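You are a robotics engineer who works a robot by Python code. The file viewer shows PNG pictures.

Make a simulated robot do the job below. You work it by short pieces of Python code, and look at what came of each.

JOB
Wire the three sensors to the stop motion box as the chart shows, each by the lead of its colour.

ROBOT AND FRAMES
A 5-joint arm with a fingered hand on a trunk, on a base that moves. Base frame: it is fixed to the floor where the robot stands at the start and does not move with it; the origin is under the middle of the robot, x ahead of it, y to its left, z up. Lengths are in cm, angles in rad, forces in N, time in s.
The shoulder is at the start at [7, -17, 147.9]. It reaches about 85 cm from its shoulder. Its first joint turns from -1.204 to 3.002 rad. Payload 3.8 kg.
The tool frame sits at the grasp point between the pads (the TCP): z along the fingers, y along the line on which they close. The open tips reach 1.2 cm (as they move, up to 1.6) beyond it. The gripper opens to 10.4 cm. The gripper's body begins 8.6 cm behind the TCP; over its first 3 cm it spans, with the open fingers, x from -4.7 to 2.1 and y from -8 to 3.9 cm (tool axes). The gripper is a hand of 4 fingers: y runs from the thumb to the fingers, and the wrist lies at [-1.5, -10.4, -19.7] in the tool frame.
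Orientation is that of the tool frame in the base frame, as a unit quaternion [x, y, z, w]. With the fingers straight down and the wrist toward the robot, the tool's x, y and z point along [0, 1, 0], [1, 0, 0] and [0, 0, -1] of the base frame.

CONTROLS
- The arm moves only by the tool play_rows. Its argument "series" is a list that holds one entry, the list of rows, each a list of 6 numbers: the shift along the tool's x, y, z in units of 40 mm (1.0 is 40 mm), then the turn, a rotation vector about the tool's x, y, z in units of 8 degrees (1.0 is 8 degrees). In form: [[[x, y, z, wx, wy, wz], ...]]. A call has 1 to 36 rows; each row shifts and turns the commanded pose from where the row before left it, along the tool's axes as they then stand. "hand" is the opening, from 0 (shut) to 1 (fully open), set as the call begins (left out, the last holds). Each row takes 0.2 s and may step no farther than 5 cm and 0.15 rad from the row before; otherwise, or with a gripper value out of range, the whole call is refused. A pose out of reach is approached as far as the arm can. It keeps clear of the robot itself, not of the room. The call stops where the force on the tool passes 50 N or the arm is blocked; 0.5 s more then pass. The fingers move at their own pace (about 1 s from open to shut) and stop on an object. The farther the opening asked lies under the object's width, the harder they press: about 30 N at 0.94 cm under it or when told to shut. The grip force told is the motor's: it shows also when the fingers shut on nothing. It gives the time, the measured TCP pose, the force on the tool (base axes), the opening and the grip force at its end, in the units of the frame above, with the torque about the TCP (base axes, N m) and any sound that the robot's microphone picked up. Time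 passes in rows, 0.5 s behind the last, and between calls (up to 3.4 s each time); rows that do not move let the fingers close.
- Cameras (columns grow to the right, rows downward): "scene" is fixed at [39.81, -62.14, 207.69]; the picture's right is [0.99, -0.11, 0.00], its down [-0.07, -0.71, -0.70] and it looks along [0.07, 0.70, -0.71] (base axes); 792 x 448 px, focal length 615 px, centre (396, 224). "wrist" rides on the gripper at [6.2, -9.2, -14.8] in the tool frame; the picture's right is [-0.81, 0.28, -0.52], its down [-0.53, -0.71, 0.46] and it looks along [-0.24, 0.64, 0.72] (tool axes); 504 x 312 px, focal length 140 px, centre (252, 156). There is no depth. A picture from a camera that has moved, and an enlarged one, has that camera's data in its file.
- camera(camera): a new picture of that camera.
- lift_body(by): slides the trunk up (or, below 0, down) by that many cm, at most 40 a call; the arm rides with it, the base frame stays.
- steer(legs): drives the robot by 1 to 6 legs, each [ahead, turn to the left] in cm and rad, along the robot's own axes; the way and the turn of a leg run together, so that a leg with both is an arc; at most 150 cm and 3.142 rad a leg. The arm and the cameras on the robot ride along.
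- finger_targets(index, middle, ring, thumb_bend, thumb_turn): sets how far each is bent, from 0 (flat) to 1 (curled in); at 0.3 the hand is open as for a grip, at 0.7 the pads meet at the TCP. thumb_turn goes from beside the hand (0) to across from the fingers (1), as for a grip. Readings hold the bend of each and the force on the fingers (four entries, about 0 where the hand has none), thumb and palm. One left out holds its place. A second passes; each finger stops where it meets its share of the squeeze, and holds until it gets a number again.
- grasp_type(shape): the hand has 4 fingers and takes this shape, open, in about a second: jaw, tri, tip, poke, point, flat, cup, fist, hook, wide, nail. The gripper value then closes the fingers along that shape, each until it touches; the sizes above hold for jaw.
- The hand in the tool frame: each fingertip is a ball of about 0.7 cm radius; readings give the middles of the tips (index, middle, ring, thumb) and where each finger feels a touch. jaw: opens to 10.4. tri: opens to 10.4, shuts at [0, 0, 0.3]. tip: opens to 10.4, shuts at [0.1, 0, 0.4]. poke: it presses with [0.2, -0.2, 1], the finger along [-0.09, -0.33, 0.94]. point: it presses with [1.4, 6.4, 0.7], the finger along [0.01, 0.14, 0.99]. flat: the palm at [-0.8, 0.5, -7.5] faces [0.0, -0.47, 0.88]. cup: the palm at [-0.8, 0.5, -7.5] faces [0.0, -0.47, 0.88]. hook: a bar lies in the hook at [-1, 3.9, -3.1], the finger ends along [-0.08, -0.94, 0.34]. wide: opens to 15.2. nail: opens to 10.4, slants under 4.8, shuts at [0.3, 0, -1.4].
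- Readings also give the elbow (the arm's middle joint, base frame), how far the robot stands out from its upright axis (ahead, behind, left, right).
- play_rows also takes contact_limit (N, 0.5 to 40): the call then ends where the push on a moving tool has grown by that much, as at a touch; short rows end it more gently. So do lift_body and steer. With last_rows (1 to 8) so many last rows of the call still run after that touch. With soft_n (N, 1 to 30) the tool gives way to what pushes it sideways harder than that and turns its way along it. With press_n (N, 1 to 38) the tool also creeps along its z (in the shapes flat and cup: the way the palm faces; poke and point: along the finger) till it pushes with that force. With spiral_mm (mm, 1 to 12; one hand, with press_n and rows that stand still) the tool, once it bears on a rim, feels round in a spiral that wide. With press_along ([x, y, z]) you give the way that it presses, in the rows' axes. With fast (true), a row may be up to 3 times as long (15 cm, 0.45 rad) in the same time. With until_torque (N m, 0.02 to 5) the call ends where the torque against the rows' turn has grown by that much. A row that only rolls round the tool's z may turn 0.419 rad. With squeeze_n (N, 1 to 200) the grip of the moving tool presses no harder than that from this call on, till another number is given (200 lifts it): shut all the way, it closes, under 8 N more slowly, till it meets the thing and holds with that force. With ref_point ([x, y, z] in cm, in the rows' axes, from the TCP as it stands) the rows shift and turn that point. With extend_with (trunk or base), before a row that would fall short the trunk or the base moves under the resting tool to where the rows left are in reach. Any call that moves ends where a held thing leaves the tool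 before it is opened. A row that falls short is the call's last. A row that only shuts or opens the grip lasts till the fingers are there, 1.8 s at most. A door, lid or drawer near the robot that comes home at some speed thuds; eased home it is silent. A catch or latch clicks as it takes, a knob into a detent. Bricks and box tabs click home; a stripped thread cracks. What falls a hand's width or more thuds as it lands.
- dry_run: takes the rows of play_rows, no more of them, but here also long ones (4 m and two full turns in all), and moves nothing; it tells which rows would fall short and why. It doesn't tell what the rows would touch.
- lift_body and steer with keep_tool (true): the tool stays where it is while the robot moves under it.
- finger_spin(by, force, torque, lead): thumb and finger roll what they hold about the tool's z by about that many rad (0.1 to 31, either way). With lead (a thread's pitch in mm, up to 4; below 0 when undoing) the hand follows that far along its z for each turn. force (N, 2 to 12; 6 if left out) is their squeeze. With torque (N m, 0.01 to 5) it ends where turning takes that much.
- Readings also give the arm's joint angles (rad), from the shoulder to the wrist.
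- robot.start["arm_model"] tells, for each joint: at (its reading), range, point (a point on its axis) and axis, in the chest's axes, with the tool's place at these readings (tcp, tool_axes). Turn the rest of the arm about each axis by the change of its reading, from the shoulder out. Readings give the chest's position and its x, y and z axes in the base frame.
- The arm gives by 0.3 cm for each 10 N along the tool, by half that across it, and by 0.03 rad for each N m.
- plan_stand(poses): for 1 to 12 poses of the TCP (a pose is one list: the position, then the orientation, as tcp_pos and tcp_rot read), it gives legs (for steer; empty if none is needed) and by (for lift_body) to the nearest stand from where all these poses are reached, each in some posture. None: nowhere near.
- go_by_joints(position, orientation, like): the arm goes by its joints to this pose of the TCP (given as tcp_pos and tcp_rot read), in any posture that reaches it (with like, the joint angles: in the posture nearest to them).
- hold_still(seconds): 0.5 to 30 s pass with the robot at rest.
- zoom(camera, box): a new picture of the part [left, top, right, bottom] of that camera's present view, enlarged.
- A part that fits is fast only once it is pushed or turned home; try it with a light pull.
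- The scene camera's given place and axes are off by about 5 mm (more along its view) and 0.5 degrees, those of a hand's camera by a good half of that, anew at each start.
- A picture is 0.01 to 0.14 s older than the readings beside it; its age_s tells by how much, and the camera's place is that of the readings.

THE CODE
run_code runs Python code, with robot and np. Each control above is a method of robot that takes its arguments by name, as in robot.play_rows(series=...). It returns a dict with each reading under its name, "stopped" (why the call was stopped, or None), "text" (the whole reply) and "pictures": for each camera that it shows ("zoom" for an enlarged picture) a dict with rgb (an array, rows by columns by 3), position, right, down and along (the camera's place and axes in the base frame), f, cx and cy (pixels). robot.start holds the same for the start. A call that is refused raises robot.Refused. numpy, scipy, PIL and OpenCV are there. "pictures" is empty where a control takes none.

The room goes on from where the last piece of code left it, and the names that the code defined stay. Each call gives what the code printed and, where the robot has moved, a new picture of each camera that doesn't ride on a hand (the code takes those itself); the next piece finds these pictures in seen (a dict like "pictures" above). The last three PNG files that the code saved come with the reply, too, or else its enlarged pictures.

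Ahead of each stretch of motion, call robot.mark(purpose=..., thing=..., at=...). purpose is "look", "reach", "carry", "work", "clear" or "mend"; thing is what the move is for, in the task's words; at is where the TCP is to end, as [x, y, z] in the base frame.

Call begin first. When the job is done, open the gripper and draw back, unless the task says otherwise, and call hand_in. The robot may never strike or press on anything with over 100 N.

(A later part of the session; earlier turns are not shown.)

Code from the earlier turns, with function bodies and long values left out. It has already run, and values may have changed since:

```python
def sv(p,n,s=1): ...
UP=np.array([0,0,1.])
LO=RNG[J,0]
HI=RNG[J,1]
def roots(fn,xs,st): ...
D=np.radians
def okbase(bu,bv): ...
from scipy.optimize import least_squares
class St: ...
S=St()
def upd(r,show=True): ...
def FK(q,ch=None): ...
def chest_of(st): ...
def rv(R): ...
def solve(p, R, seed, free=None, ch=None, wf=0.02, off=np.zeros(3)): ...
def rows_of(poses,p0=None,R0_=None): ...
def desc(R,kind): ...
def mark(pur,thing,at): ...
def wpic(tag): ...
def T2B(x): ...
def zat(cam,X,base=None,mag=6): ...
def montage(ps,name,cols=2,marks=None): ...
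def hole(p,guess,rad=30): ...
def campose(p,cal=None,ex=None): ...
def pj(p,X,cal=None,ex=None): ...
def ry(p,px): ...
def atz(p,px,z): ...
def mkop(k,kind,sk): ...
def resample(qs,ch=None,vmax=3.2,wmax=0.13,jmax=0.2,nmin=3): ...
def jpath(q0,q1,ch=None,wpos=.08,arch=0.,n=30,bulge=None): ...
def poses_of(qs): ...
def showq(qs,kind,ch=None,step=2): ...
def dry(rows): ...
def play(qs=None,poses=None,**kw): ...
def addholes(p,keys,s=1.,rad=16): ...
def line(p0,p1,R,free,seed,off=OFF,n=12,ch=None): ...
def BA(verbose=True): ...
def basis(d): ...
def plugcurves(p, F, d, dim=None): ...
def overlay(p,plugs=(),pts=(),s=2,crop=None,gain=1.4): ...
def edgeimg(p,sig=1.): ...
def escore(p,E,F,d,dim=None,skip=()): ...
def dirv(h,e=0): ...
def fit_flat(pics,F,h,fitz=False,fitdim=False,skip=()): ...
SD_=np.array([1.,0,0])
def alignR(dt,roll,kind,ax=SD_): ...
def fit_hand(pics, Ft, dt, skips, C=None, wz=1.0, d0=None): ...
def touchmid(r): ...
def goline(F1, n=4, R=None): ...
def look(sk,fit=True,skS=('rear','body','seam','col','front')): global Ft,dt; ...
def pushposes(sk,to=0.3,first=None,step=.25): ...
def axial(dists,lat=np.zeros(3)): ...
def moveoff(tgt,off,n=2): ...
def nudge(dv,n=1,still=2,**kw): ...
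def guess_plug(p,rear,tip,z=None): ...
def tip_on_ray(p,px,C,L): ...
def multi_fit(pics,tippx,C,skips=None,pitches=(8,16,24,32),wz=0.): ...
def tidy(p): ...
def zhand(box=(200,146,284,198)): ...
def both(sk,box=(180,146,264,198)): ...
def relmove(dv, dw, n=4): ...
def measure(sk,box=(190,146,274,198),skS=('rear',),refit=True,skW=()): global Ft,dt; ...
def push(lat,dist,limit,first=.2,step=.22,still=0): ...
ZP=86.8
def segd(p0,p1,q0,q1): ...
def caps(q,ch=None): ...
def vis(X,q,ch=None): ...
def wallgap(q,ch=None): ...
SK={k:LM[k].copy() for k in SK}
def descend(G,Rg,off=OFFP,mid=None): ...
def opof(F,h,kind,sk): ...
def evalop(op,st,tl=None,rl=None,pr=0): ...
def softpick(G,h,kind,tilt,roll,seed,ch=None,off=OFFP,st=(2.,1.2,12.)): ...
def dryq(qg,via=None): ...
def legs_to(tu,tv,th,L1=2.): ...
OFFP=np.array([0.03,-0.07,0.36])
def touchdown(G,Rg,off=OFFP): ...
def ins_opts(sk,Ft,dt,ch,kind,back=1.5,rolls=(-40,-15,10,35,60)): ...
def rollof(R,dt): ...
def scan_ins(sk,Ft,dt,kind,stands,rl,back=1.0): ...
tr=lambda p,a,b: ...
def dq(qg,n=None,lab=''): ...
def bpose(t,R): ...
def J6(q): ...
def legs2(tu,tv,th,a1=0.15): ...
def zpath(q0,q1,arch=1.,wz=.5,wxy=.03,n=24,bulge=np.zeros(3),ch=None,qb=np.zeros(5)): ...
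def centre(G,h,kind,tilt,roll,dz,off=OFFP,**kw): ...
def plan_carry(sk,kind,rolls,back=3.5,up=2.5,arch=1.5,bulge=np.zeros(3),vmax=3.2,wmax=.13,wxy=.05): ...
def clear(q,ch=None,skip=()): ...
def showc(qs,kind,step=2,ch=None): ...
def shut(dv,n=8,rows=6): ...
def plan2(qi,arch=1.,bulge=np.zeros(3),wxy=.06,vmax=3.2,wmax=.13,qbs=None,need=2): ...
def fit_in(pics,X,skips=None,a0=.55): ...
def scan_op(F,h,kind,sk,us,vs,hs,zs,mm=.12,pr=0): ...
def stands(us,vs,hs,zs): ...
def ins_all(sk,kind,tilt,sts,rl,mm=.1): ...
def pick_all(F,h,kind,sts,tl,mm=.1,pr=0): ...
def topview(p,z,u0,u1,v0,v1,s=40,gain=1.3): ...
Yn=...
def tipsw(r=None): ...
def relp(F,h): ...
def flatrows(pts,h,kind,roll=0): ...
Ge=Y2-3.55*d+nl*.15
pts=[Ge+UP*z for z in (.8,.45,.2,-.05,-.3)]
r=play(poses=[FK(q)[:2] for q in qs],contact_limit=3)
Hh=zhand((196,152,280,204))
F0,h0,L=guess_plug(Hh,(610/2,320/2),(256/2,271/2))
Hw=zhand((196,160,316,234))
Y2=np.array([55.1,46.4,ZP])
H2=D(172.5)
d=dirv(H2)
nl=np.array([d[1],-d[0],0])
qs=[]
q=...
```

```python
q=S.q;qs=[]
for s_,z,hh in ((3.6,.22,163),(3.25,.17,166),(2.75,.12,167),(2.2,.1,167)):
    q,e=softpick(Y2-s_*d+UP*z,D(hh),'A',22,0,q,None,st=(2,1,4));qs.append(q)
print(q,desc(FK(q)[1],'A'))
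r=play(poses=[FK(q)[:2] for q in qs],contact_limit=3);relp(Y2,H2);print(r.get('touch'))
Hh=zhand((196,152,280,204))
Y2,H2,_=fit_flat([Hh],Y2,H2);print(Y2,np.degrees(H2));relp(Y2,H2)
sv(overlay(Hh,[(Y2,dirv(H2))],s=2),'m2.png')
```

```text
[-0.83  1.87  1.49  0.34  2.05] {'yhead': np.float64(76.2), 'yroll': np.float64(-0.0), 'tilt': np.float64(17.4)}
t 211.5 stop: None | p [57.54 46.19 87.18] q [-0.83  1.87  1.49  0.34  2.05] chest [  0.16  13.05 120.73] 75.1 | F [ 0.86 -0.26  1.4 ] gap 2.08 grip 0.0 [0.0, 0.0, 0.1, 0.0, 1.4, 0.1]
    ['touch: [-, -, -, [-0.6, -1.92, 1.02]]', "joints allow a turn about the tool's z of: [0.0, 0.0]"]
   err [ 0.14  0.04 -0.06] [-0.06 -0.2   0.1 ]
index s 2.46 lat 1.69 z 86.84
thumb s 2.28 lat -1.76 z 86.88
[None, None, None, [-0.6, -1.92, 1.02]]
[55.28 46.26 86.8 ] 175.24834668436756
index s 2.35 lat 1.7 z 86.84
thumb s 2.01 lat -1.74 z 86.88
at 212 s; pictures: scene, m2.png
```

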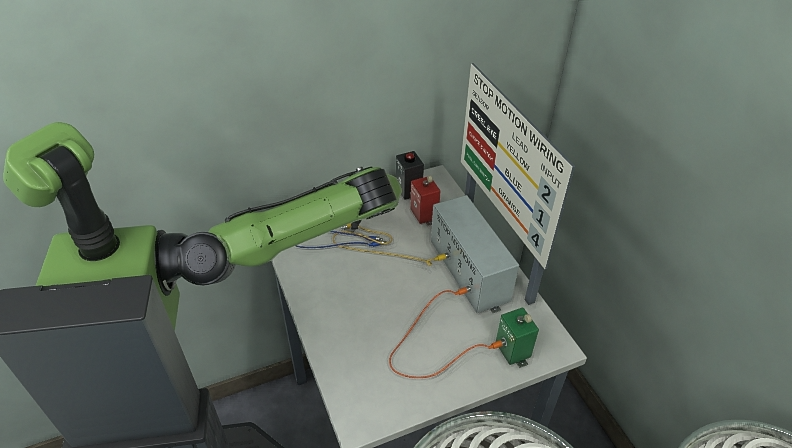

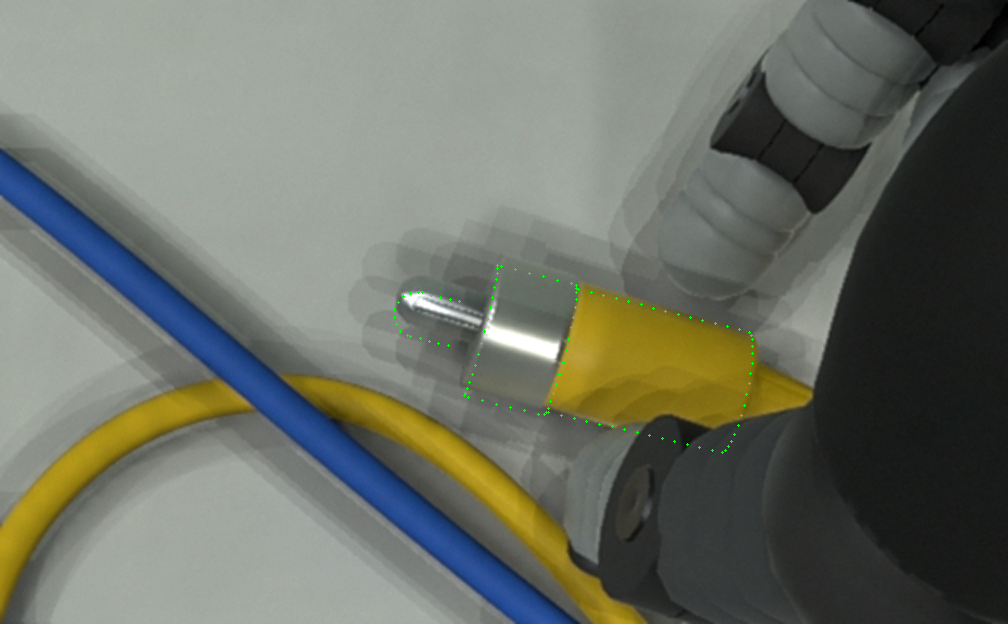

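```python
dt=np.array([np.cos(D(21)),0,np.sin(D(21))]);Ft=np.array([.05,-.12,.35])+2.15*dt
for dz in (0,5,8):
    ch=(S.cp+[0,0,dz],S.cR)
    o=ins_opts('blk',Ft,dt,ch,'A',back=3.5,rolls=(30,));o2=ins_opts('blk',Ft,dt,ch,'A',back=-.8,rolls=(30,))
    for q in o+o2: print(dz,q,round(rollof(FK(q,ch)[1],dt)),clear(q,ch),wallgap(q,ch),vis(SK['blk']-SD_*2.8,q,ch))
dz=8;ch=(S.cp+[0,0,dz],S.cR);qi=ins_opts('blk',Ft,dt,ch,'A',back=3.5,rolls=(30,))[0]
qs=resample(zpath(S.q,qi,arch=7,bulge=np.array([-2,-3,0]),wxy=.06,wz=.3,ch=ch),ch=ch,vmax=3.2,wmax=.13);print(len(qs));showc(qs,'A',ch=ch)
```

```text
0 [ 0.93  0.61  0.86 -1.82  2.58] 27 (('fore', 'wall'), 2.7) (np.float64(2.7), np.float64(6.8)) ('palm2', np.float64(0.8))
0 [-1.02  2.13  1.4   0.   -1.  ] 73 (('palm1', 'table'), 2.6) (np.float64(8.3), np.float64(2.6)) ('cam', np.float64(-0.8))
0 [ 1.07  0.65  0.57 -1.6   2.52] 31 (('thumb', 'blk'), 0.9) (np.float64(4.2), np.float64(6.5)) ('palm2', np.float64(-0.9))
5 [ 0.9   0.59  0.75 -1.69  2.61] 27 (('fore', 'wall'), 2.7) (np.float64(2.7), np.float64(6.8)) ('palm2', np.float64(0.8))
8 [ 0.89  0.57  0.67 -1.59  2.62] 27 (('fore', 'wall'), 2.8) (np.float64(2.8), np.float64(6.8)) ('palm2', np.float64(0.8))
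27
[57.6 46.5 95.6] plug 165 -3 [-0.81  1.85  1.5   0.32  2.06] (('wrist', 'red'), 9.9)
[58.9 47.8 97.3] plug 155 3 [-0.69  1.72  1.52  0.25  2.11] (('palm1', 'red'), 9.3)
[60.6 49.4 98.8] plug 145 10 [-0.57  1.58  1.55  0.13  2.17] (('palm1', 'red'), 7.7)
[62.5 50.7 99.8] plug 134 18 [-0.46  1.45  1.57 -0.03  2.23] (('palm1', 'red'), 6.2)
[ 64.5  51.6 100.3] plug 121 26 [-0.35  1.32  1.59 -0.21  2.28] (('palm1', 'red'), 5.1)
[ 66.4  52.3 100.3] plug 108 33 [-0.24  1.19  1.6  -0.39  2.32] (('palm1', 'red'), 4.2)
[68.1 52.9 99.9] plug 92 38 [-0.12  1.07  1.6  -0.58  2.36] (('palm1', 'red'), 3.8)
[69.8 53.4 99.4] plug 74 41 [ 0.02  0.95  1.57 -0.78  2.39] (('palm2', 'red'), 3.1)
[71.2 53.9 98.6] plug 55 40 [ 0.16  0.85  1.51 -0.99  2.42] (('palm2', 'red'), 2.6)
[72.4 54.1 97.9] plug 39 34 [ 0.32  0.77  1.41 -1.19  2.44] (('palm2', 'red'), 2.4)
[72.9 54.2 97. ] plug 25 26 [ 0.49  0.7   1.27 -1.38  2.47] (('palm2', 'red'), 2.6)
[72.6 54.1 96. ] plug 15 15 [ 0.66  0.65  1.08 -1.53  2.5 ] (('palm2', 'blk'), 3.3)
[71.3 54.  93.9] plug 5 5 [ 0.82  0.61  0.83 -1.61  2.56] (('fore', 'wall'), 3.9)
[69.8 54.  91.2] plug 0 0 [ 0.89  0.57  0.67 -1.59  2.62] (('fore', 'wall'), 2.8)
[69.8 54.  91.2] plug 0 0 [ 0.89  0.57  0.67 -1.59  2.62] (('fore', 'wall'), 2.8)
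at 212 s; pictures: none, as the robot has not moved
```

```python
for dz in (0,3,5,7):
    ch=(S.cp+[0,0,dz],S.cR)
    for q in ins_opts('blk',Ft,dt,ch,'A',back=.2,rolls=(30,)): print(dz,q,round(rollof(FK(q,ch)[1],dt)),clear(q,ch),wallgap(q,ch),vis(SK['blk']-SD_*.8,q,ch))
dz=5;ch=(S.cp+[0,0,dz],S.cR);qi=ins_opts('blk',Ft,dt,ch,'A',back=3.5,rolls=(30,))[0]
qs=resample(zpath(S.q,qi,arch=9,bulge=np.array([-3,-2,0]),wxy=.12,wz=.3,ch=ch),ch=ch,vmax=3.2,wmax=.13);print(len(qs));showc(qs,'A',ch=ch)
```

```text
0 [ 1.03  0.64  0.65 -1.66  2.53] 30 (('thumb', 'blk'), 1.9) (np.float64(3.8), np.float64(6.6)) ('palm2', np.float64(-0.5))
0 [-1.1   2.18  1.22  0.17 -0.96] 69 (('cam', 'red'), -0.1) (np.float64(8.1), np.float64(3.0)) ('wrist', np.float64(-0.9))
3 [ 1.02  0.63  0.57 -1.57  2.55] 30 (('thumb', 'blk'), 1.9) (np.float64(3.8), np.float64(6.6)) ('palm2', np.float64(-0.5))
5 [ 1.02  0.62  0.5  -1.5   2.56] 30 (('thumb', 'blk'), 1.9) (np.float64(3.9), np.float64(6.6)) ('palm2', np.float64(-0.5))
7 [ 1.02  0.61  0.42 -1.42  2.57] 31 (('thumb', 'blk'), 1.9) (np.float64(4.1), np.float64(6.5)) ('palm2', np.float64(-0.5))
29
[57.5 46.5 92.7] plug 165 -2 [-0.81  1.85  1.5   0.34  2.06] (('wrist', 'red'), 9.7)
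[57.9 47.7 95.3] plug 158 7 [-0.67  1.71  1.49  0.36  2.12] (('wrist', 'red'), 9.1)
[59.  49.8 98.2] plug 151 17 [-0.53  1.58  1.49  0.33  2.2 ] (('wrist', 'red'), 8.5)
[60.7 52.2 99.9] plug 139 23 [-0.42  1.48  1.55  0.12  2.28] (('palm1', 'red'), 7.5)
[61.5 53.1 99.9] plug 128 20 [-0.4   1.45  1.71 -0.27  2.28] (('palm1', 'red'), 7.9)
[ 62.1  52.5 100.3] plug 115 19 [-0.36  1.4   1.84 -0.63  2.28] (('palm1', 'red'), 8.5)
[ 63.1  52.  100.5] plug 102 26 [-0.26  1.27  1.88 -0.83  2.33] (('palm1', 'red'), 8.5)
[ 64.3  51.8 100.1] plug 87 33 [-0.15  1.12  1.87 -0.99  2.37] (('palm2', 'red'), 8.5)
[65.3 52.  99.5] plug 70 36 [-0.01  0.98  1.84 -1.16  2.4 ] (('palm2', 'red'), 8.0)
[66.4 52.2 98.8] plug 52 35 [ 0.14  0.86  1.77 -1.35  2.42] (('palm2', 'red'), 7.7)
[67.  52.4 98.1] plug 37 29 [ 0.31  0.76  1.67 -1.55  2.43] (('palm2', 'red'), 7.7)
[68.1 52.3 97.4] plug 24 20 [ 0.49  0.7   1.49 -1.73  2.44] (('palm2', 'red'), 7.0)
[68.1 52.6 96.7] plug 14 9 [ 0.67  0.65  1.27 -1.86  2.46] (('fore', 'wall'), 5.6)
[68.8 53.3 94.3] plug 4 0 [ 0.85  0.6   0.93 -1.83  2.54] (('fore', 'wall'), 3.1)
[69.8 54.  91.3] plug 0 0 [ 0.9   0.59  0.75 -1.69  2.61] (('fore', 'wall'), 2.7)
[69.8 54.  91.3] plug 0 0 [ 0.9   0.59  0.75 -1.69  2.61] (('fore', 'wall'), 2.7)
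at 212 s; pictures: none, as the robot has not moved
```

```python
r=shut(np.array([0,0,.04]),9,5)
if 0.9<r['finger_gap']<1.6:
    mark('carry','yellow lead to the creel eye sensor',np.array([69.8,54,91.3]))
    r=upd(robot.lift_body(by=5.0))
Hh=zhand((196,146,280,198))
Ft,dt=fit_hand([Hh],Ft,dt,[()],touchmid(S.r),wz=.5);print(Ft,dt)
Fw=S.p+S.R@Ft;dw=S.R@dt
sv(overlay(Hh,[(Fw,dw)],s=2),'m1.png');sv(robot.camera(camera='wrist')['pictures']['wrist'],'m3.png',3)
qi=ins_opts('blk',Ft,dt,(S.cp,S.cR),'A',back=3.5,rolls=(30,))[0];print(qi,rollof(FK(qi)[1],dt))
def plan3(qi,qbs=None,**kw):
    for qb in qbs or ([0,0,0,0,0],[0,-.1,0,0,0],[0,.1,0,0,0],[0,0,.2,-.25,0],[0,.1,0,-.3,0],[.15,0,0,0,0],[0,0,-.15,0,0],[0,.2,.1,-.3,-.2],[-.15,0,0,0,0]):
        qs=resample(zpath(S.q,qi,qb=np.array(qb),**kw),vmax=3.2,wmax=.13)
        if len(qs)>36: print('long',len(qs));continue
        t=robot.dry_run(series=[rows_of(poses_of(qs))])['text'].split('\n')[0]
        if t.startswith('every'): print(qb,len(qs),'ok');return qs
        print(qb,t[:150])
qs=plan3(qi,arch=9,bulge=np.array([-3,-2,0]),wxy=.12,wz=.3)
if qs: showc(qs,'A')
```

```text
t 213.0 stop: None | p [57.52 46.18 87.19] q [-0.83  1.87  1.49  0.34  2.05] chest [  0.14  13.06 120.73] 75.2 | F [ 0.11 -0.66  1.  ] gap 1.05 grip 3.8 [3.4, 0.0, 0.0, 0.0, 3.5, 0.0]
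    ['mean force: [0.16, -0.33, 1.17]', 'touch: [[0.05, 0.74, 0.44], -, -, [0.0, -0.73, 0.47]]', "joints allow a turn about the tool's z of: [0.0, 0.0]"]
   err [-0.02 -0.   -0.03] [ 0.09  0.07 -0.13]
[0.1, 1.13, 0.43] [0.07, -1.35, 0.36] [[0.05, 0.74, 0.44], None, None, [0.0, -0.73, 0.47]]
t 214.2 stop: None | p [57.35 46.15 92.19] q [-0.83  1.87  1.5   0.33  2.05] chest [  0.21  13.01 125.71] 75.1 | F [ 0.34  0.42 -1.  ] gap 1.04 grip 4.2 [2.8, 0.0, 0.0, 0.0, 2.6, 0.0]
    ['touch: [[0.04, 0.67, 0.45], -, -, [0.02, -0.7, 0.52]]']
[ 2.03 -0.36  0.9 ] [ 0.96 -0.1   0.26]
[ 1.1   0.59  0.41 -1.61  2.56] 26.855182306232958
[0, 0, 0, 0, 0] 31 ok
[57.5 46.3 92.6] plug 170 3 [-0.81  1.84  1.5   0.34  2.06] (('wrist', 'red'), 9.7)
[58.  47.5 95.1] plug 165 12 [-0.67  1.7   1.49  0.36  2.11] (('wrist', 'red'), 9.0)
[59.  49.4 98. ] plug 159 22 [-0.53  1.56  1.48  0.36  2.19] (('wrist', 'red'), 8.2)
[60.8 51.6 99.9] plug 150 30 [-0.4   1.44  1.5   0.23  2.27] (('palm1', 'red'), 7.1)
[ 62.3  53.2 100.2] plug 137 30 [-0.35  1.4   1.62 -0.12  2.3 ] (('palm1', 'red'), 6.8)
[ 63.1  53.2 100.3] plug 123 28 [-0.31  1.34  1.76 -0.51  2.3 ] (('palm1', 'red'), 7.2)
[ 63.9  52.5 100.3] plug 109 32 [-0.22  1.22  1.84 -0.78  2.31] (('palm1', 'red'), 7.7)
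[65.1 52.4 99.9] plug 94 39 [-0.1   1.08  1.83 -0.97  2.34] (('palm2', 'red'), 7.7)
[66.1 52.5 99.4] plug 75 42 [ 0.04  0.95  1.8  -1.17  2.36] (('palm2', 'red'), 7.3)
[69.9 51.3 99.2] plug 56 39 [ 0.21  0.87  1.67 -1.38  2.35] (('palm2', 'red'), 4.5)
[71.1 50.7 98.5] plug 40 32 [ 0.39  0.79  1.53 -1.58  2.34] (('palm2', 'red'), 3.8)
[69.9 51.  98.2] plug 28 22 [ 0.57  0.72  1.39 -1.79  2.33] (('palm2', 'red'), 5.0)
[67.7 52.2 98.5] plug 20 10 [ 0.76  0.65  1.21 -1.96  2.32] (('cam', 'wall'), 4.7)
[68.1 52.6 97.9] plug 12 -1 [ 0.99  0.63  0.83 -1.96  2.33] (('fore', 'wall'), 3.0)
[68.8 53.1 94.3] plug 2 -4 [ 1.11  0.6   0.51 -1.79  2.49] (('fore', 'wall'), 2.3)
[69.9 54.  91.3] plug 0 0 [ 1.1   0.59  0.41 -1.61  2.56] (('fore', 'wall'), 2.5)
[69.9 54.  91.3] plug 0 0 [ 1.1   0.59  0.41 -1.61  2.56] (('fore', 'wall'), 2.5)
at 214 s; pictures: scene, m1.png, m3.png
```

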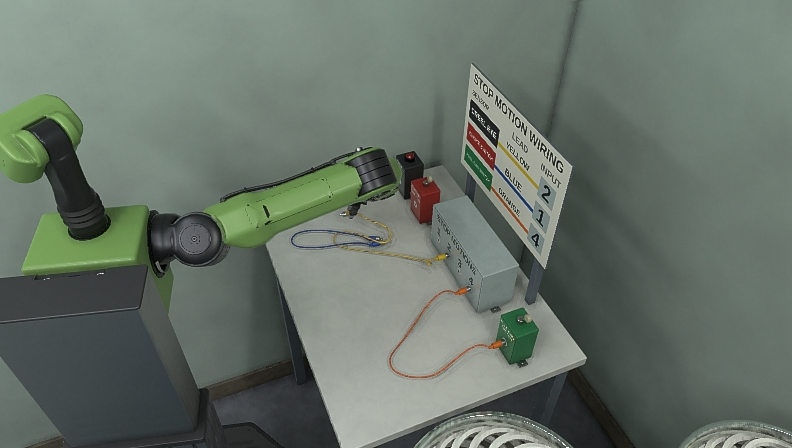

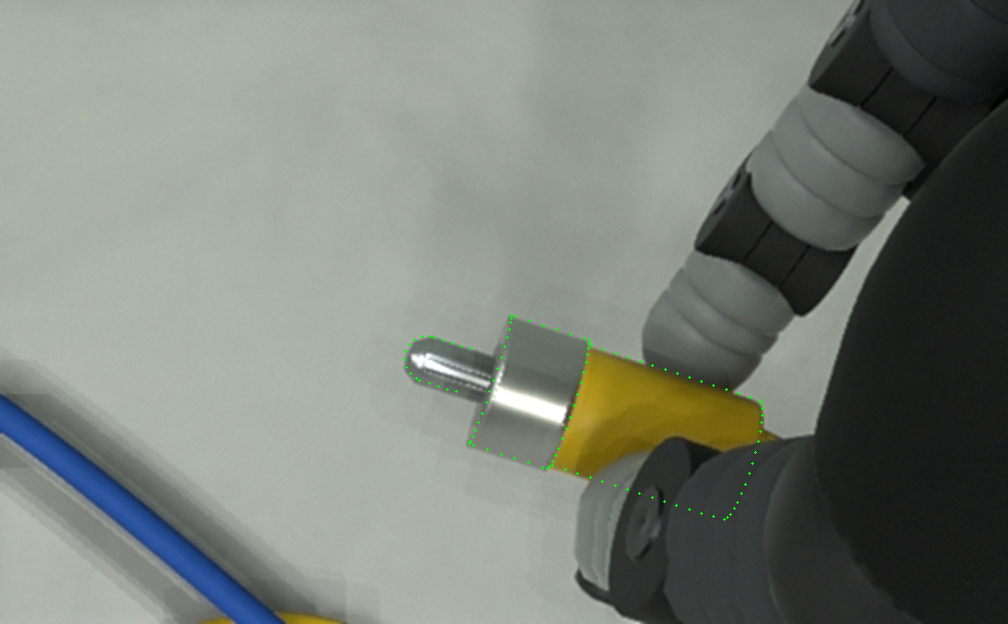

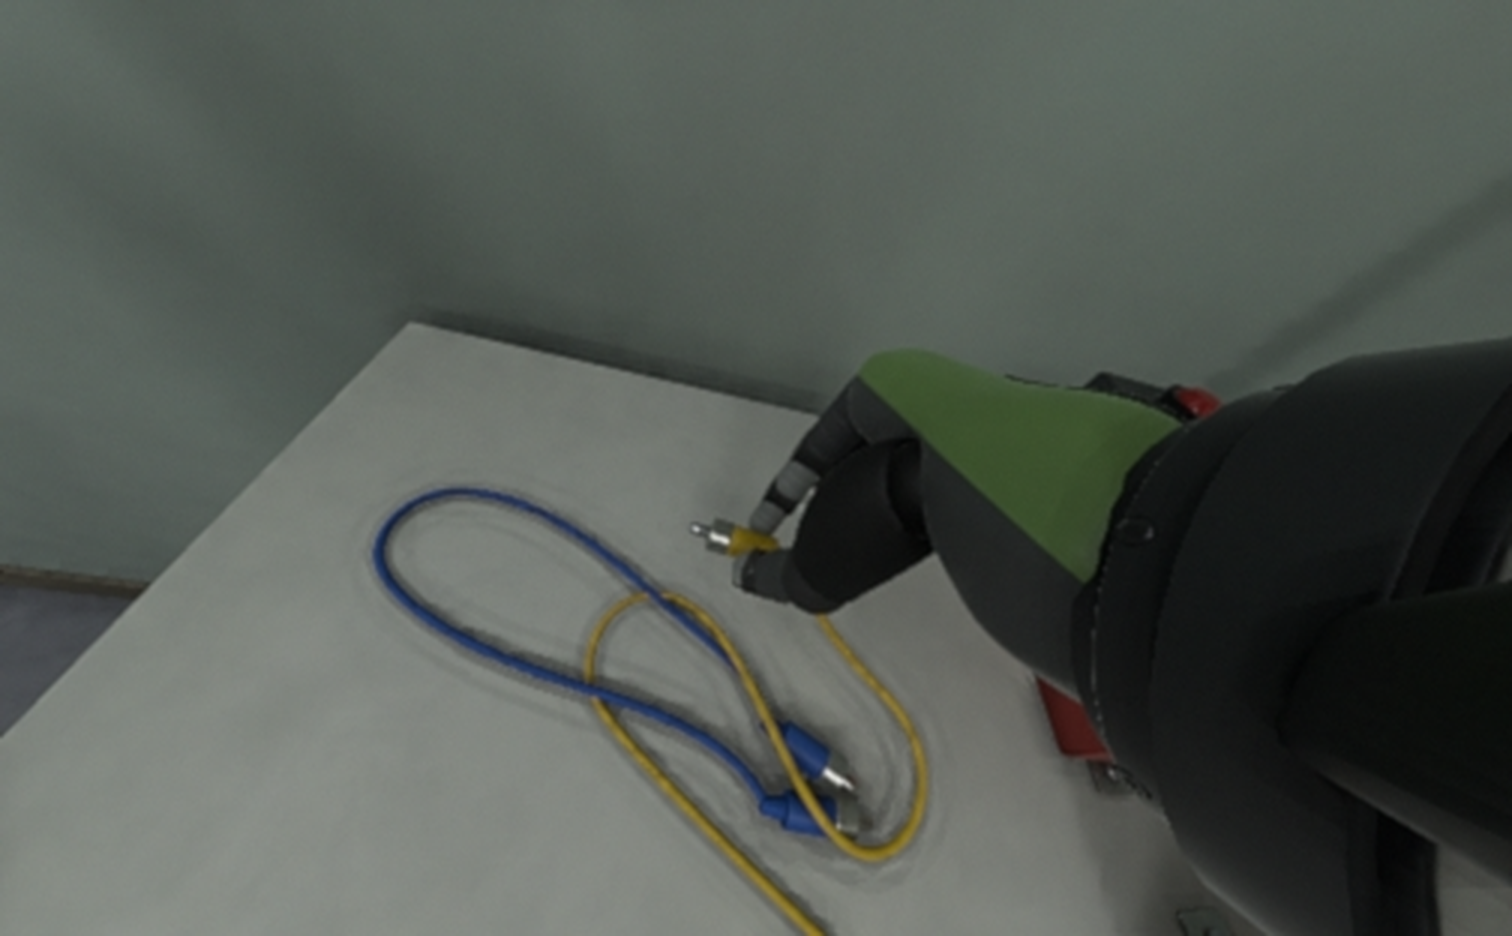

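```python
Sc=zat('scene',Fw);sv(overlay(Sc,[(Fw,dw)],s=3,crop=(Fw,900,600)),'m2.png')
u0,v0=S.cp[:2];h0=np.arctan2(S.cR[1,0],S.cR[0,0])
for L,a,z in [(0,0,125.7),(0,0,121),(0,0,117),(4,0,125.7),(4,-.09,125.7),(6,-.12,125.7),(8,-.17,125.7),(10,-.24,125.7),(6,-.2,125.7),(12,-.35,125.7)]:
    st=(u0+L*np.cos(h0+a/2),v0+L*np.sin(h0+a/2),h0+a,z);ch=chest_of(st)
    for b in (3.5,.2):
        for q in ins_opts('blk',Ft,dt,ch,'A',back=b,rolls=(30,)):
            if q[0]>0: print((L,a,z),b,q,round(rollof(FK(q,ch)[1],dt)),clear(q,ch),clear(q,ch,skip=('blk',)),vis(SK['blk']-SD_*(b+.3),q,ch))
```

```text
(0, 0, 125.7) 3.5 [ 1.1   0.59  0.4  -1.61  2.56] 27 (('fore', 'wall'), 2.5) (('fore', 'wall'), 2.5) ('palm2', np.float64(-0.6))
(0, 0, 121) 3.5 [ 1.1   0.61  0.56 -1.77  2.54] 26 (('fore', 'wall'), 2.4) (('fore', 'wall'), 2.4) ('palm2', np.float64(-0.6))
(0, 0, 117) 3.5 [ 1.13  0.63  0.65 -1.88  2.52] 27 (('fore', 'wall'), 2.6) (('fore', 'wall'), 2.6) ('palm2', np.float64(-0.6))
(4, 0, 125.7) 3.5 [ 0.94  0.61  0.67 -1.83  2.56] 20 (('fore', 'wall'), -0.2) (('fore', 'wall'), -0.2) ('palm2', np.float64(-0.1))
(4, 0, 125.7) 0.2 [ 1.08  0.65  0.41 -1.63  2.5 ] 24 (('fore', 'wall'), 1.5) (('fore', 'wall'), 1.5) ('palm2', np.float64(-0.6))
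(4, -0.09, 125.7) 3.5 [ 0.96  0.52  0.71 -1.8   2.56] 24 (('fore', 'wall'), 1.5) (('fore', 'wall'), 1.5) ('palm2', np.float64(-0.4))
(4, -0.09, 125.7) 0.2 [ 1.09  0.56  0.43 -1.6   2.51] 28 (('thumb', 'blk'), 1.5) (('palm2', 'red'), 2.8) ('palm2', np.float64(-0.7))
(6, -0.12, 125.7) 3.5 [ 0.9   0.5   0.83 -1.88  2.56] 23 (('fore', 'wall'), 1.0) (('fore', 'wall'), 1.0) ('palm2', np.float64(-0.4))
(6, -0.12, 125.7) 0.2 [ 1.01  0.54  0.6  -1.71  2.51] 26 (('thumb', 'blk'), 1.5) (('fore', 'wall'), 2.0) ('palm2', np.float64(-0.7))
(8, -0.17, 125.7) 3.5 [ 0.85  0.47  0.95 -1.93  2.56] 23 (('fore', 'wall'), 1.1) (('fore', 'wall'), 1.1) ('palm2', np.float64(-0.4))
(8, -0.17, 125.7) 0.2 [ 0.95  0.5   0.74 -1.79  2.51] 25 (('thumb', 'blk'), 1.5) (('fore', 'wall'), 1.8) ('palm2', np.float64(-0.6))
(10, -0.24, 125.7) 3.5 [ 0.81  0.41  1.06 -1.97  2.55] 25 (('fore', 'wall'), 1.8) (('fore', 'wall'), 1.8) ('palm2', np.float64(-0.5))
(10, -0.24, 125.7) 0.2 [ 0.9   0.44  0.87 -1.85  2.51] 26 (('thumb', 'blk'), 1.5) (('fore', 'wall'), 2.2) ('palm2', np.float64(-0.7))
(6, -0.2, 125.7) 3.5 [ 0.92  0.42  0.85 -1.84  2.56] 27 (('fore', 'wall'), 2.6) (('fore', 'wall'), 2.6) ('palm2', np.float64(-0.6))
(6, -0.2, 125.7) 0.2 [ 1.03  0.45  0.61 -1.68  2.52] 29 (('thumb', 'blk'), 1.5) (('palm2', 'red'), 2.7) ('palm2', np.float64(-0.8))
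(12, -0.35, 125.7) 3.5 [ 0.77  0.3   1.19 -1.97  2.55] 30 (('fore', 'wall'), 3.7) (('fore', 'wall'), 3.7) ('palm2', np.float64(-0.7))
(12, -0.35, 125.7) 0.2 [ 0.86  0.33  1.   -1.87  2.51] 30 (('thumb', 'blk'), 1.5) (('palm2', 'red'), 2.7) ('palm2', np.float64(-0.8))
at 214 s; pictures: m2.png
```

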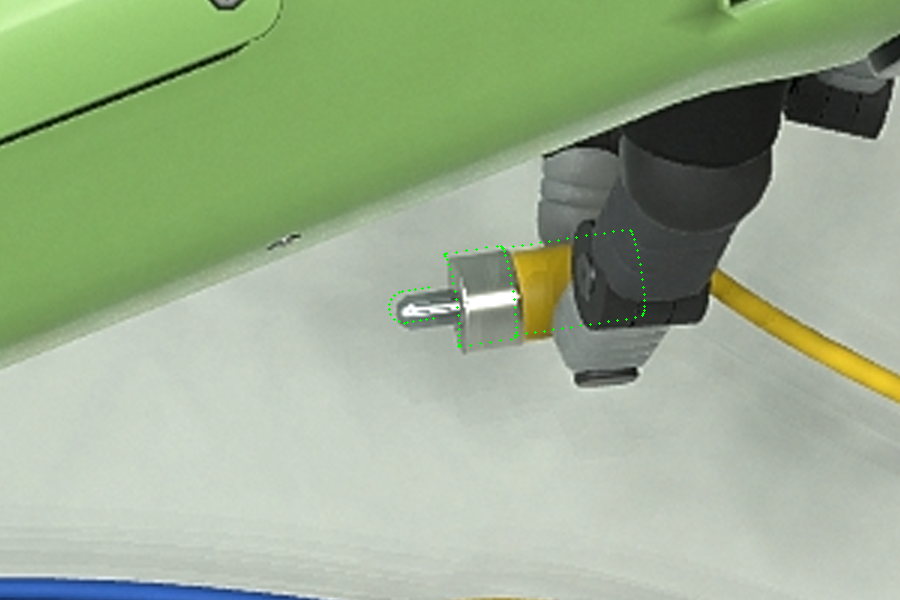

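```python
Ft,dt=fit_hand([Hh,Sc],Ft,dt,[(),()],touchmid(S.r),wz=.5);print(Ft,dt)
L,a=7,-.22
for s in (0,.25,.5,.75,1):
    st=(u0+L*s*np.cos(h0+a*s/2),v0+L*s*np.sin(h0+a*s/2),h0+a*s,125.7);ch=chest_of(st);print(FK(S.q,ch)[0],clear(S.q,ch))
qi=ins_opts('blk',Ft,dt,ch,'A',back=3.5,rolls=(30,))[0];print(qi,rollof(FK(qi,ch)[1],dt))
qs=resample(zpath(S.q,qi,arch=9,bulge=np.array([-5,0,0]),wxy=.12,wz=.3,ch=ch),ch=ch,vmax=3.2,wmax=.13);print(len(qs));showc(qs,'A',ch=ch)
```

```text
[ 1.96 -0.25  1.09] [ 0.96 -0.1   0.26]
[57.46 46.16 92.17] (('palm1', 'table'), 9.5)
[59.69 44.65 92.17] (('wrist', 'red'), 8.2)
[61.83 43.01 92.17] (('palm1', 'red'), 6.7)
[63.88 41.26 92.17] (('palm1', 'red'), 4.6)
[65.84 39.4  92.17] (('palm1', 'red'), 2.8)
[ 0.9   0.41  0.9  -1.87  2.56] 26.989666109643494
27
[65.7 39.7 92.6] plug 158 3 [-0.8   1.84  1.51  0.33  2.06] (('palm1', 'red'), 2.8)
[65.  41.9 95.2] plug 153 12 [-0.66  1.7   1.56  0.3   2.11] (('palm1', 'red'), 3.2)
[64.4 45.  98. ] plug 146 22 [-0.52  1.56  1.64  0.19  2.18] (('palm1', 'red'), 3.9)
[64.4 47.6 99.8] plug 135 28 [-0.41  1.43  1.78 -0.11  2.24] (('palm1', 'red'), 4.7)
[ 64.6  48.6 100.5] plug 122 33 [-0.33  1.3   1.91 -0.43  2.28] (('palm1', 'red'), 5.7)
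[ 64.8  49.1 100.7] plug 108 41 [-0.24  1.14  1.97 -0.66  2.31] (('palm1', 'red'), 6.6)
[ 65.3  49.7 100.4] plug 90 48 [-0.13  0.97  1.99 -0.86  2.34] (('palm2', 'red'), 7.1)
[66.2 50.4 99.8] plug 68 50 [ 0.    0.81  1.98 -1.08  2.36] (('palm2', 'red'), 7.0)
[66.9 51.2 99.1] plug 47 46 [ 0.15  0.68  1.94 -1.32  2.38] (('palm2', 'red'), 7.1)
[67.6 51.7 98.3] plug 32 38 [ 0.31  0.58  1.85 -1.57  2.39] (('palm2', 'red'), 7.0)
[68.5 51.9 97.4] plug 22 26 [ 0.48  0.52  1.69 -1.79  2.4 ] (('palm2', 'red'), 6.5)
[68.5 52.6 96.7] plug 14 14 [ 0.66  0.46  1.47 -1.95  2.42] (('palm2', 'red'), 6.5)
[69.4 53.6 94.2] plug 5 3 [ 0.84  0.42  1.09 -1.96  2.49] (('fore', 'wall'), 3.6)
[70.  54.  91.5] plug 0 0 [ 0.9   0.41  0.9  -1.87  2.56] (('fore', 'wall'), 2.5)
[70.  54.  91.5] plug 0 0 [ 0.9   0.41  0.9  -1.87  2.56] (('fore', 'wall'), 2.5)
at 214 s; pictures: none, as the robot has not moved
```

```python
qref=np.array([-.55,1.55,1.8,-.05,2.2]);pm=np.array([54.,48.,100.])
qm=least_squares(lambda q:np.r_[q-qref,(FK(q)[0]-pm)*.5],qref,bounds=(LO+.05,HI-.05)).x;print(qm,FK(qm)[0],clear(qm))
for s in (.5,1,1.15):
    st=(u0+L*min(s,1)*np.cos(h0+a*s/2),v0+L*min(s,1)*np.sin(h0+a*s/2),h0+a*s,125.7);c2=chest_of(st);print(FK(qm,c2)[0],clear(qm,c2))
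qs=plan3(qm,arch=1,wxy=.1,wz=.3);showc(qs,'A')
q2=resample(zpath(qm,qi,arch=3,bulge=np.array([-2,0,0]),wxy=.12,wz=.3,ch=ch),ch=ch,vmax=3.2,wmax=.13);print(len(q2));showc(q2,'A',ch=ch)
```

```text
[-0.55  1.61  1.47  0.62  2.24] [53.99 48.26 99.84] (('wrist', 'red'), 9.8)
[58.63 45.47 99.86] (('wrist', 'red'), 7.6)
[62.92 42.2  99.86] (('palm1', 'red'), 4.2)
[63.74 40.16 99.86] (('palm1', 'red'), 4.0)
[0, 0, 0, 0, 0] 7 ok
[57.3 46.4 92.7] plug 172 4 [-0.81  1.85  1.49  0.35  2.06] (('wrist', 'red'), 9.8)
[56.2 47.3 95.9] plug 171 13 [-0.7   1.77  1.48  0.48  2.12] (('wrist', 'red'), 9.4)
[54.8 48.  98.8] plug 170 23 [-0.6   1.67  1.47  0.58  2.2 ] (('wrist', 'red'), 9.5)
[54.  48.3 99.8] plug 170 29 [-0.55  1.61  1.47  0.62  2.24] (('wrist', 'red'), 9.8)
[54.  48.3 99.8] plug 170 29 [-0.55  1.61  1.47  0.62  2.24] (('wrist', 'red'), 9.8)
25
[63.  42.5 99.9] plug 157 30 [-0.53  1.58  1.48  0.6   2.25] (('palm1', 'red'), 4.2)
[ 63.4  44.5 100.1] plug 150 38 [-0.43  1.43  1.54  0.45  2.29] (('palm1', 'red'), 4.1)
[64.2 47.  99.8] plug 139 45 [-0.34  1.28  1.61  0.22  2.34] (('palm1', 'red'), 4.2)
[65.2 48.9 99.3] plug 123 50 [-0.28  1.16  1.71 -0.08  2.38] (('palm1', 'red'), 4.5)
[66.  49.9 98.6] plug 105 54 [-0.2   1.03  1.8  -0.38  2.4 ] (('palm1', 'red'), 5.1)
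[66.8 50.7 98. ] plug 82 56 [-0.11  0.89  1.85 -0.66  2.42] (('palm2', 'red'), 5.3)
[67.6 51.3 97.2] plug 60 54 [ 0.01  0.76  1.86 -0.93  2.43] (('palm2', 'red'), 5.5)
[68.4 51.9 96.5] plug 41 47 [ 0.15  0.65  1.83 -1.21  2.44] (('palm2', 'red'), 5.6)
[69.1 52.2 95.8] plug 28 38 [ 0.31  0.56  1.75 -1.47  2.44] (('palm2', 'red'), 5.6)
[69.6 52.5 95.2] plug 19 27 [ 0.48  0.5   1.61 -1.69  2.45] (('palm2', 'red'), 5.6)
[69.4 52.8 94.9] plug 12 15 [ 0.65  0.46  1.41 -1.87  2.46] (('palm2', 'red'), 5.8)
[69.5 53.3 93.6] plug 5 3 [ 0.82  0.43  1.11 -1.95  2.5 ] (('fore', 'wall'), 3.9)
[70.  54.  91.5] plug 0 0 [ 0.9   0.41  0.9  -1.87  2.56] (('fore', 'wall'), 2.5)
[70.  54.  91.5] plug 0 0 [ 0.9   0.41  0.9  -1.87  2.56] (('fore', 'wall'), 2.5)
at 214 s; pictures: scene
```

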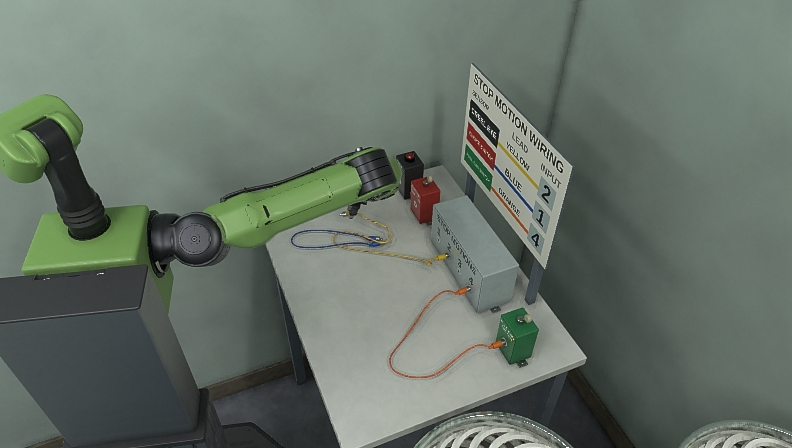

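```python
for hd,pt,pm in ((125,8,(55,49,99)),(110,10,(55,49,99)),(100,15,(55,50,99))):
    dd=np.array([np.cos(D(hd))*np.cos(D(pt)),np.sin(D(hd))*np.cos(D(pt)),np.sin(D(pt))])
    s=least_squares(lambda q:np.r_[(FK(q)[0]-pm),(FK(q)[1]@dt-dd)*10],np.array([-.55,1.45,1.9,-.55,2.2]),bounds=(LO+.05,HI-.05));qm=s.x
    print(hd,qm,s.cost,clear(qm),clear(qm,ch),FK(qm,ch)[0])
    if hd==110: qm0=qm
qm=qm0
qs=plan3(qm,arch=2,wxy=.1,wz=.3);showc(qs,'A')
q2=resample(zpath(qm,qi,arch=3,bulge=np.array([-1,0,0]),wxy=.1,wz=.3,ch=ch),ch=ch,vmax=3.2,wmax=.13);print(len(q2));showc(q2,'A',ch=ch)
```

```text
125 [-0.51  1.53  2.16 -1.01  2.22] 0.02774090462852738 (('palm2', 'wall'), 13.7) (('ring', 'red'), 8.3) [64.07 42.81 98.98]
110 [-0.16  1.04  2.19 -1.35  1.79] 5.411503920593488e-12 (('thumb', 'wall'), 13.6) (('ring', 'red'), 9.2) [64.07 42.7  99.02]
100 [-0.02  0.89  2.16 -1.5   1.77] 1.063395847040421e-10 (('upper', 'table'), 12.2) (('palm2', 'red'), 9.3) [64.29 43.68 99.02]
[0, 0, 0, 0, 0] 13 ok
[57.4 46.5 92.5] plug 171 2 [-0.8   1.84  1.51  0.31  2.04] (('palm1', 'table'), 9.9)
[57.2 49.2 94.7] plug 164 3 [-0.65  1.7   1.63  0.11  2.  ] (('palm2', 'wall'), 11.3)
[57.2 51.1 96.1] plug 154 -2 [-0.56  1.62  1.81 -0.27  1.94] (('palm2', 'wall'), 10.2)
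[56.9 50.7 97.3] plug 142 -5 [-0.5   1.54  1.98 -0.65  1.89] (('palm2', 'wall'), 11.0)
[56.1 49.7 98.6] plug 129 0 [-0.38  1.35  2.11 -0.97  1.85] (('palm2', 'wall'), 12.6)
[55.4 49.1 99. ] plug 117 7 [-0.25  1.15  2.17 -1.22  1.81] (('thumb', 'wall'), 13.7)
[55. 49. 99.] plug 110 10 [-0.16  1.04  2.19 -1.35  1.79] (('thumb', 'wall'), 13.6)
[55. 49. 99.] plug 110 10 [-0.16  1.04  2.19 -1.35  1.79] (('thumb', 'wall'), 13.6)
17
[64.2 42.9 99.1] plug 96 12 [-0.15  1.02  2.18 -1.36  1.8 ] (('ring', 'red'), 9.1)
[64.8 44.4 99.4] plug 87 20 [-0.05  0.91  2.14 -1.42  1.89] (('palm2', 'red'), 8.8)
[65.7 46.  99.3] plug 74 28 [ 0.07  0.8   2.08 -1.51  1.98] (('palm2', 'red'), 8.0)
[66.6 47.6 98.9] plug 58 31 [ 0.21  0.69  1.98 -1.62  2.07] (('palm2', 'red'), 7.3)
[67.5 49.1 98.1] plug 43 28 [ 0.35  0.6   1.85 -1.75  2.15] (('palm2', 'red'), 6.7)
[68.3 50.4 97.1] plug 29 21 [ 0.51  0.53  1.67 -1.87  2.24] (('palm2', 'red'), 6.1)
[68.9 51.6 95.8] plug 18 12 [ 0.66  0.48  1.43 -1.95  2.33] (('palm2', 'red'), 5.7)
[69.5 53.  93.6] plug 7 3 [ 0.82  0.43  1.11 -1.95  2.46] (('fore', 'wall'), 4.1)
[70.  54.  91.5] plug 0 0 [ 0.9   0.41  0.9  -1.87  2.56] (('fore', 'wall'), 2.5)
[70.  54.  91.5] plug 0 0 [ 0.9   0.41  0.9  -1.87  2.56] (('fore', 'wall'), 2.5)
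at 214 s; pictures: scene
```

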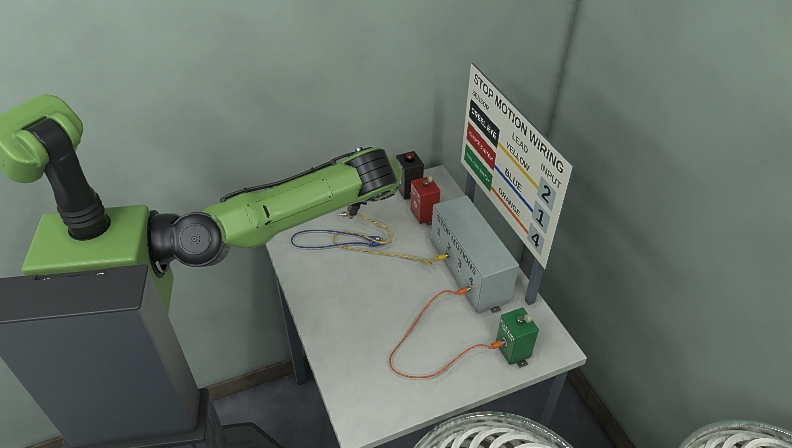

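```python
r=play(qs,hand=0.0,squeeze_n=11);print(r['fingertips'][0],r['fingertips'][3],r.get('touch'))
Hh=zhand((196,146,280,198));Sc=zat('scene',S.p+S.R@Ft)
Ft,dt=fit_hand([Hh],Ft,dt,[()],touchmid(S.r),wz=.2);print(Ft,dt)
Fw=S.p+S.R@Ft;dw=S.R@dt
sv(overlay(Hh,[(Fw,dw)],s=2),'m1.png');sv(overlay(zat('scene',np.array([58,42,90]),mag=4),[(Fw,dw)],s=2),'m2.png');sv(robot.camera(camera='wrist')['pictures']['wrist'],'m3.png',3)
```

```text
t 217.2 stop: None | p [54.95 49.21 99.08] q [-0.15  1.02  2.19 -1.36  1.77] chest [  0.16  12.92 125.69] 75.2 | F [1.19 0.47 0.6 ] gap 1.17 grip 5.0 [3.9, 0.1, 0.0, 0.0, 3.9, 0.0]
    ['touch: [[0.01, 0.62, 0.48], -, -, [0.13, -0.63, 0.42]]', "joints allow a turn about the tool's z of: [0.873, 0.0]"]
   err [-0.05  0.21  0.08] [0.02 0.16 0.06]
[0.07, 1.14, 0.42] [0.07, -1.35, 0.36] [[0.01, 0.62, 0.48], None, None, [0.13, -0.63, 0.42]]
[ 2.04 -0.3   0.99] [ 0.95 -0.07  0.3 ]
at 217 s; pictures: scene, m1.png, m2.png, m3.png
```

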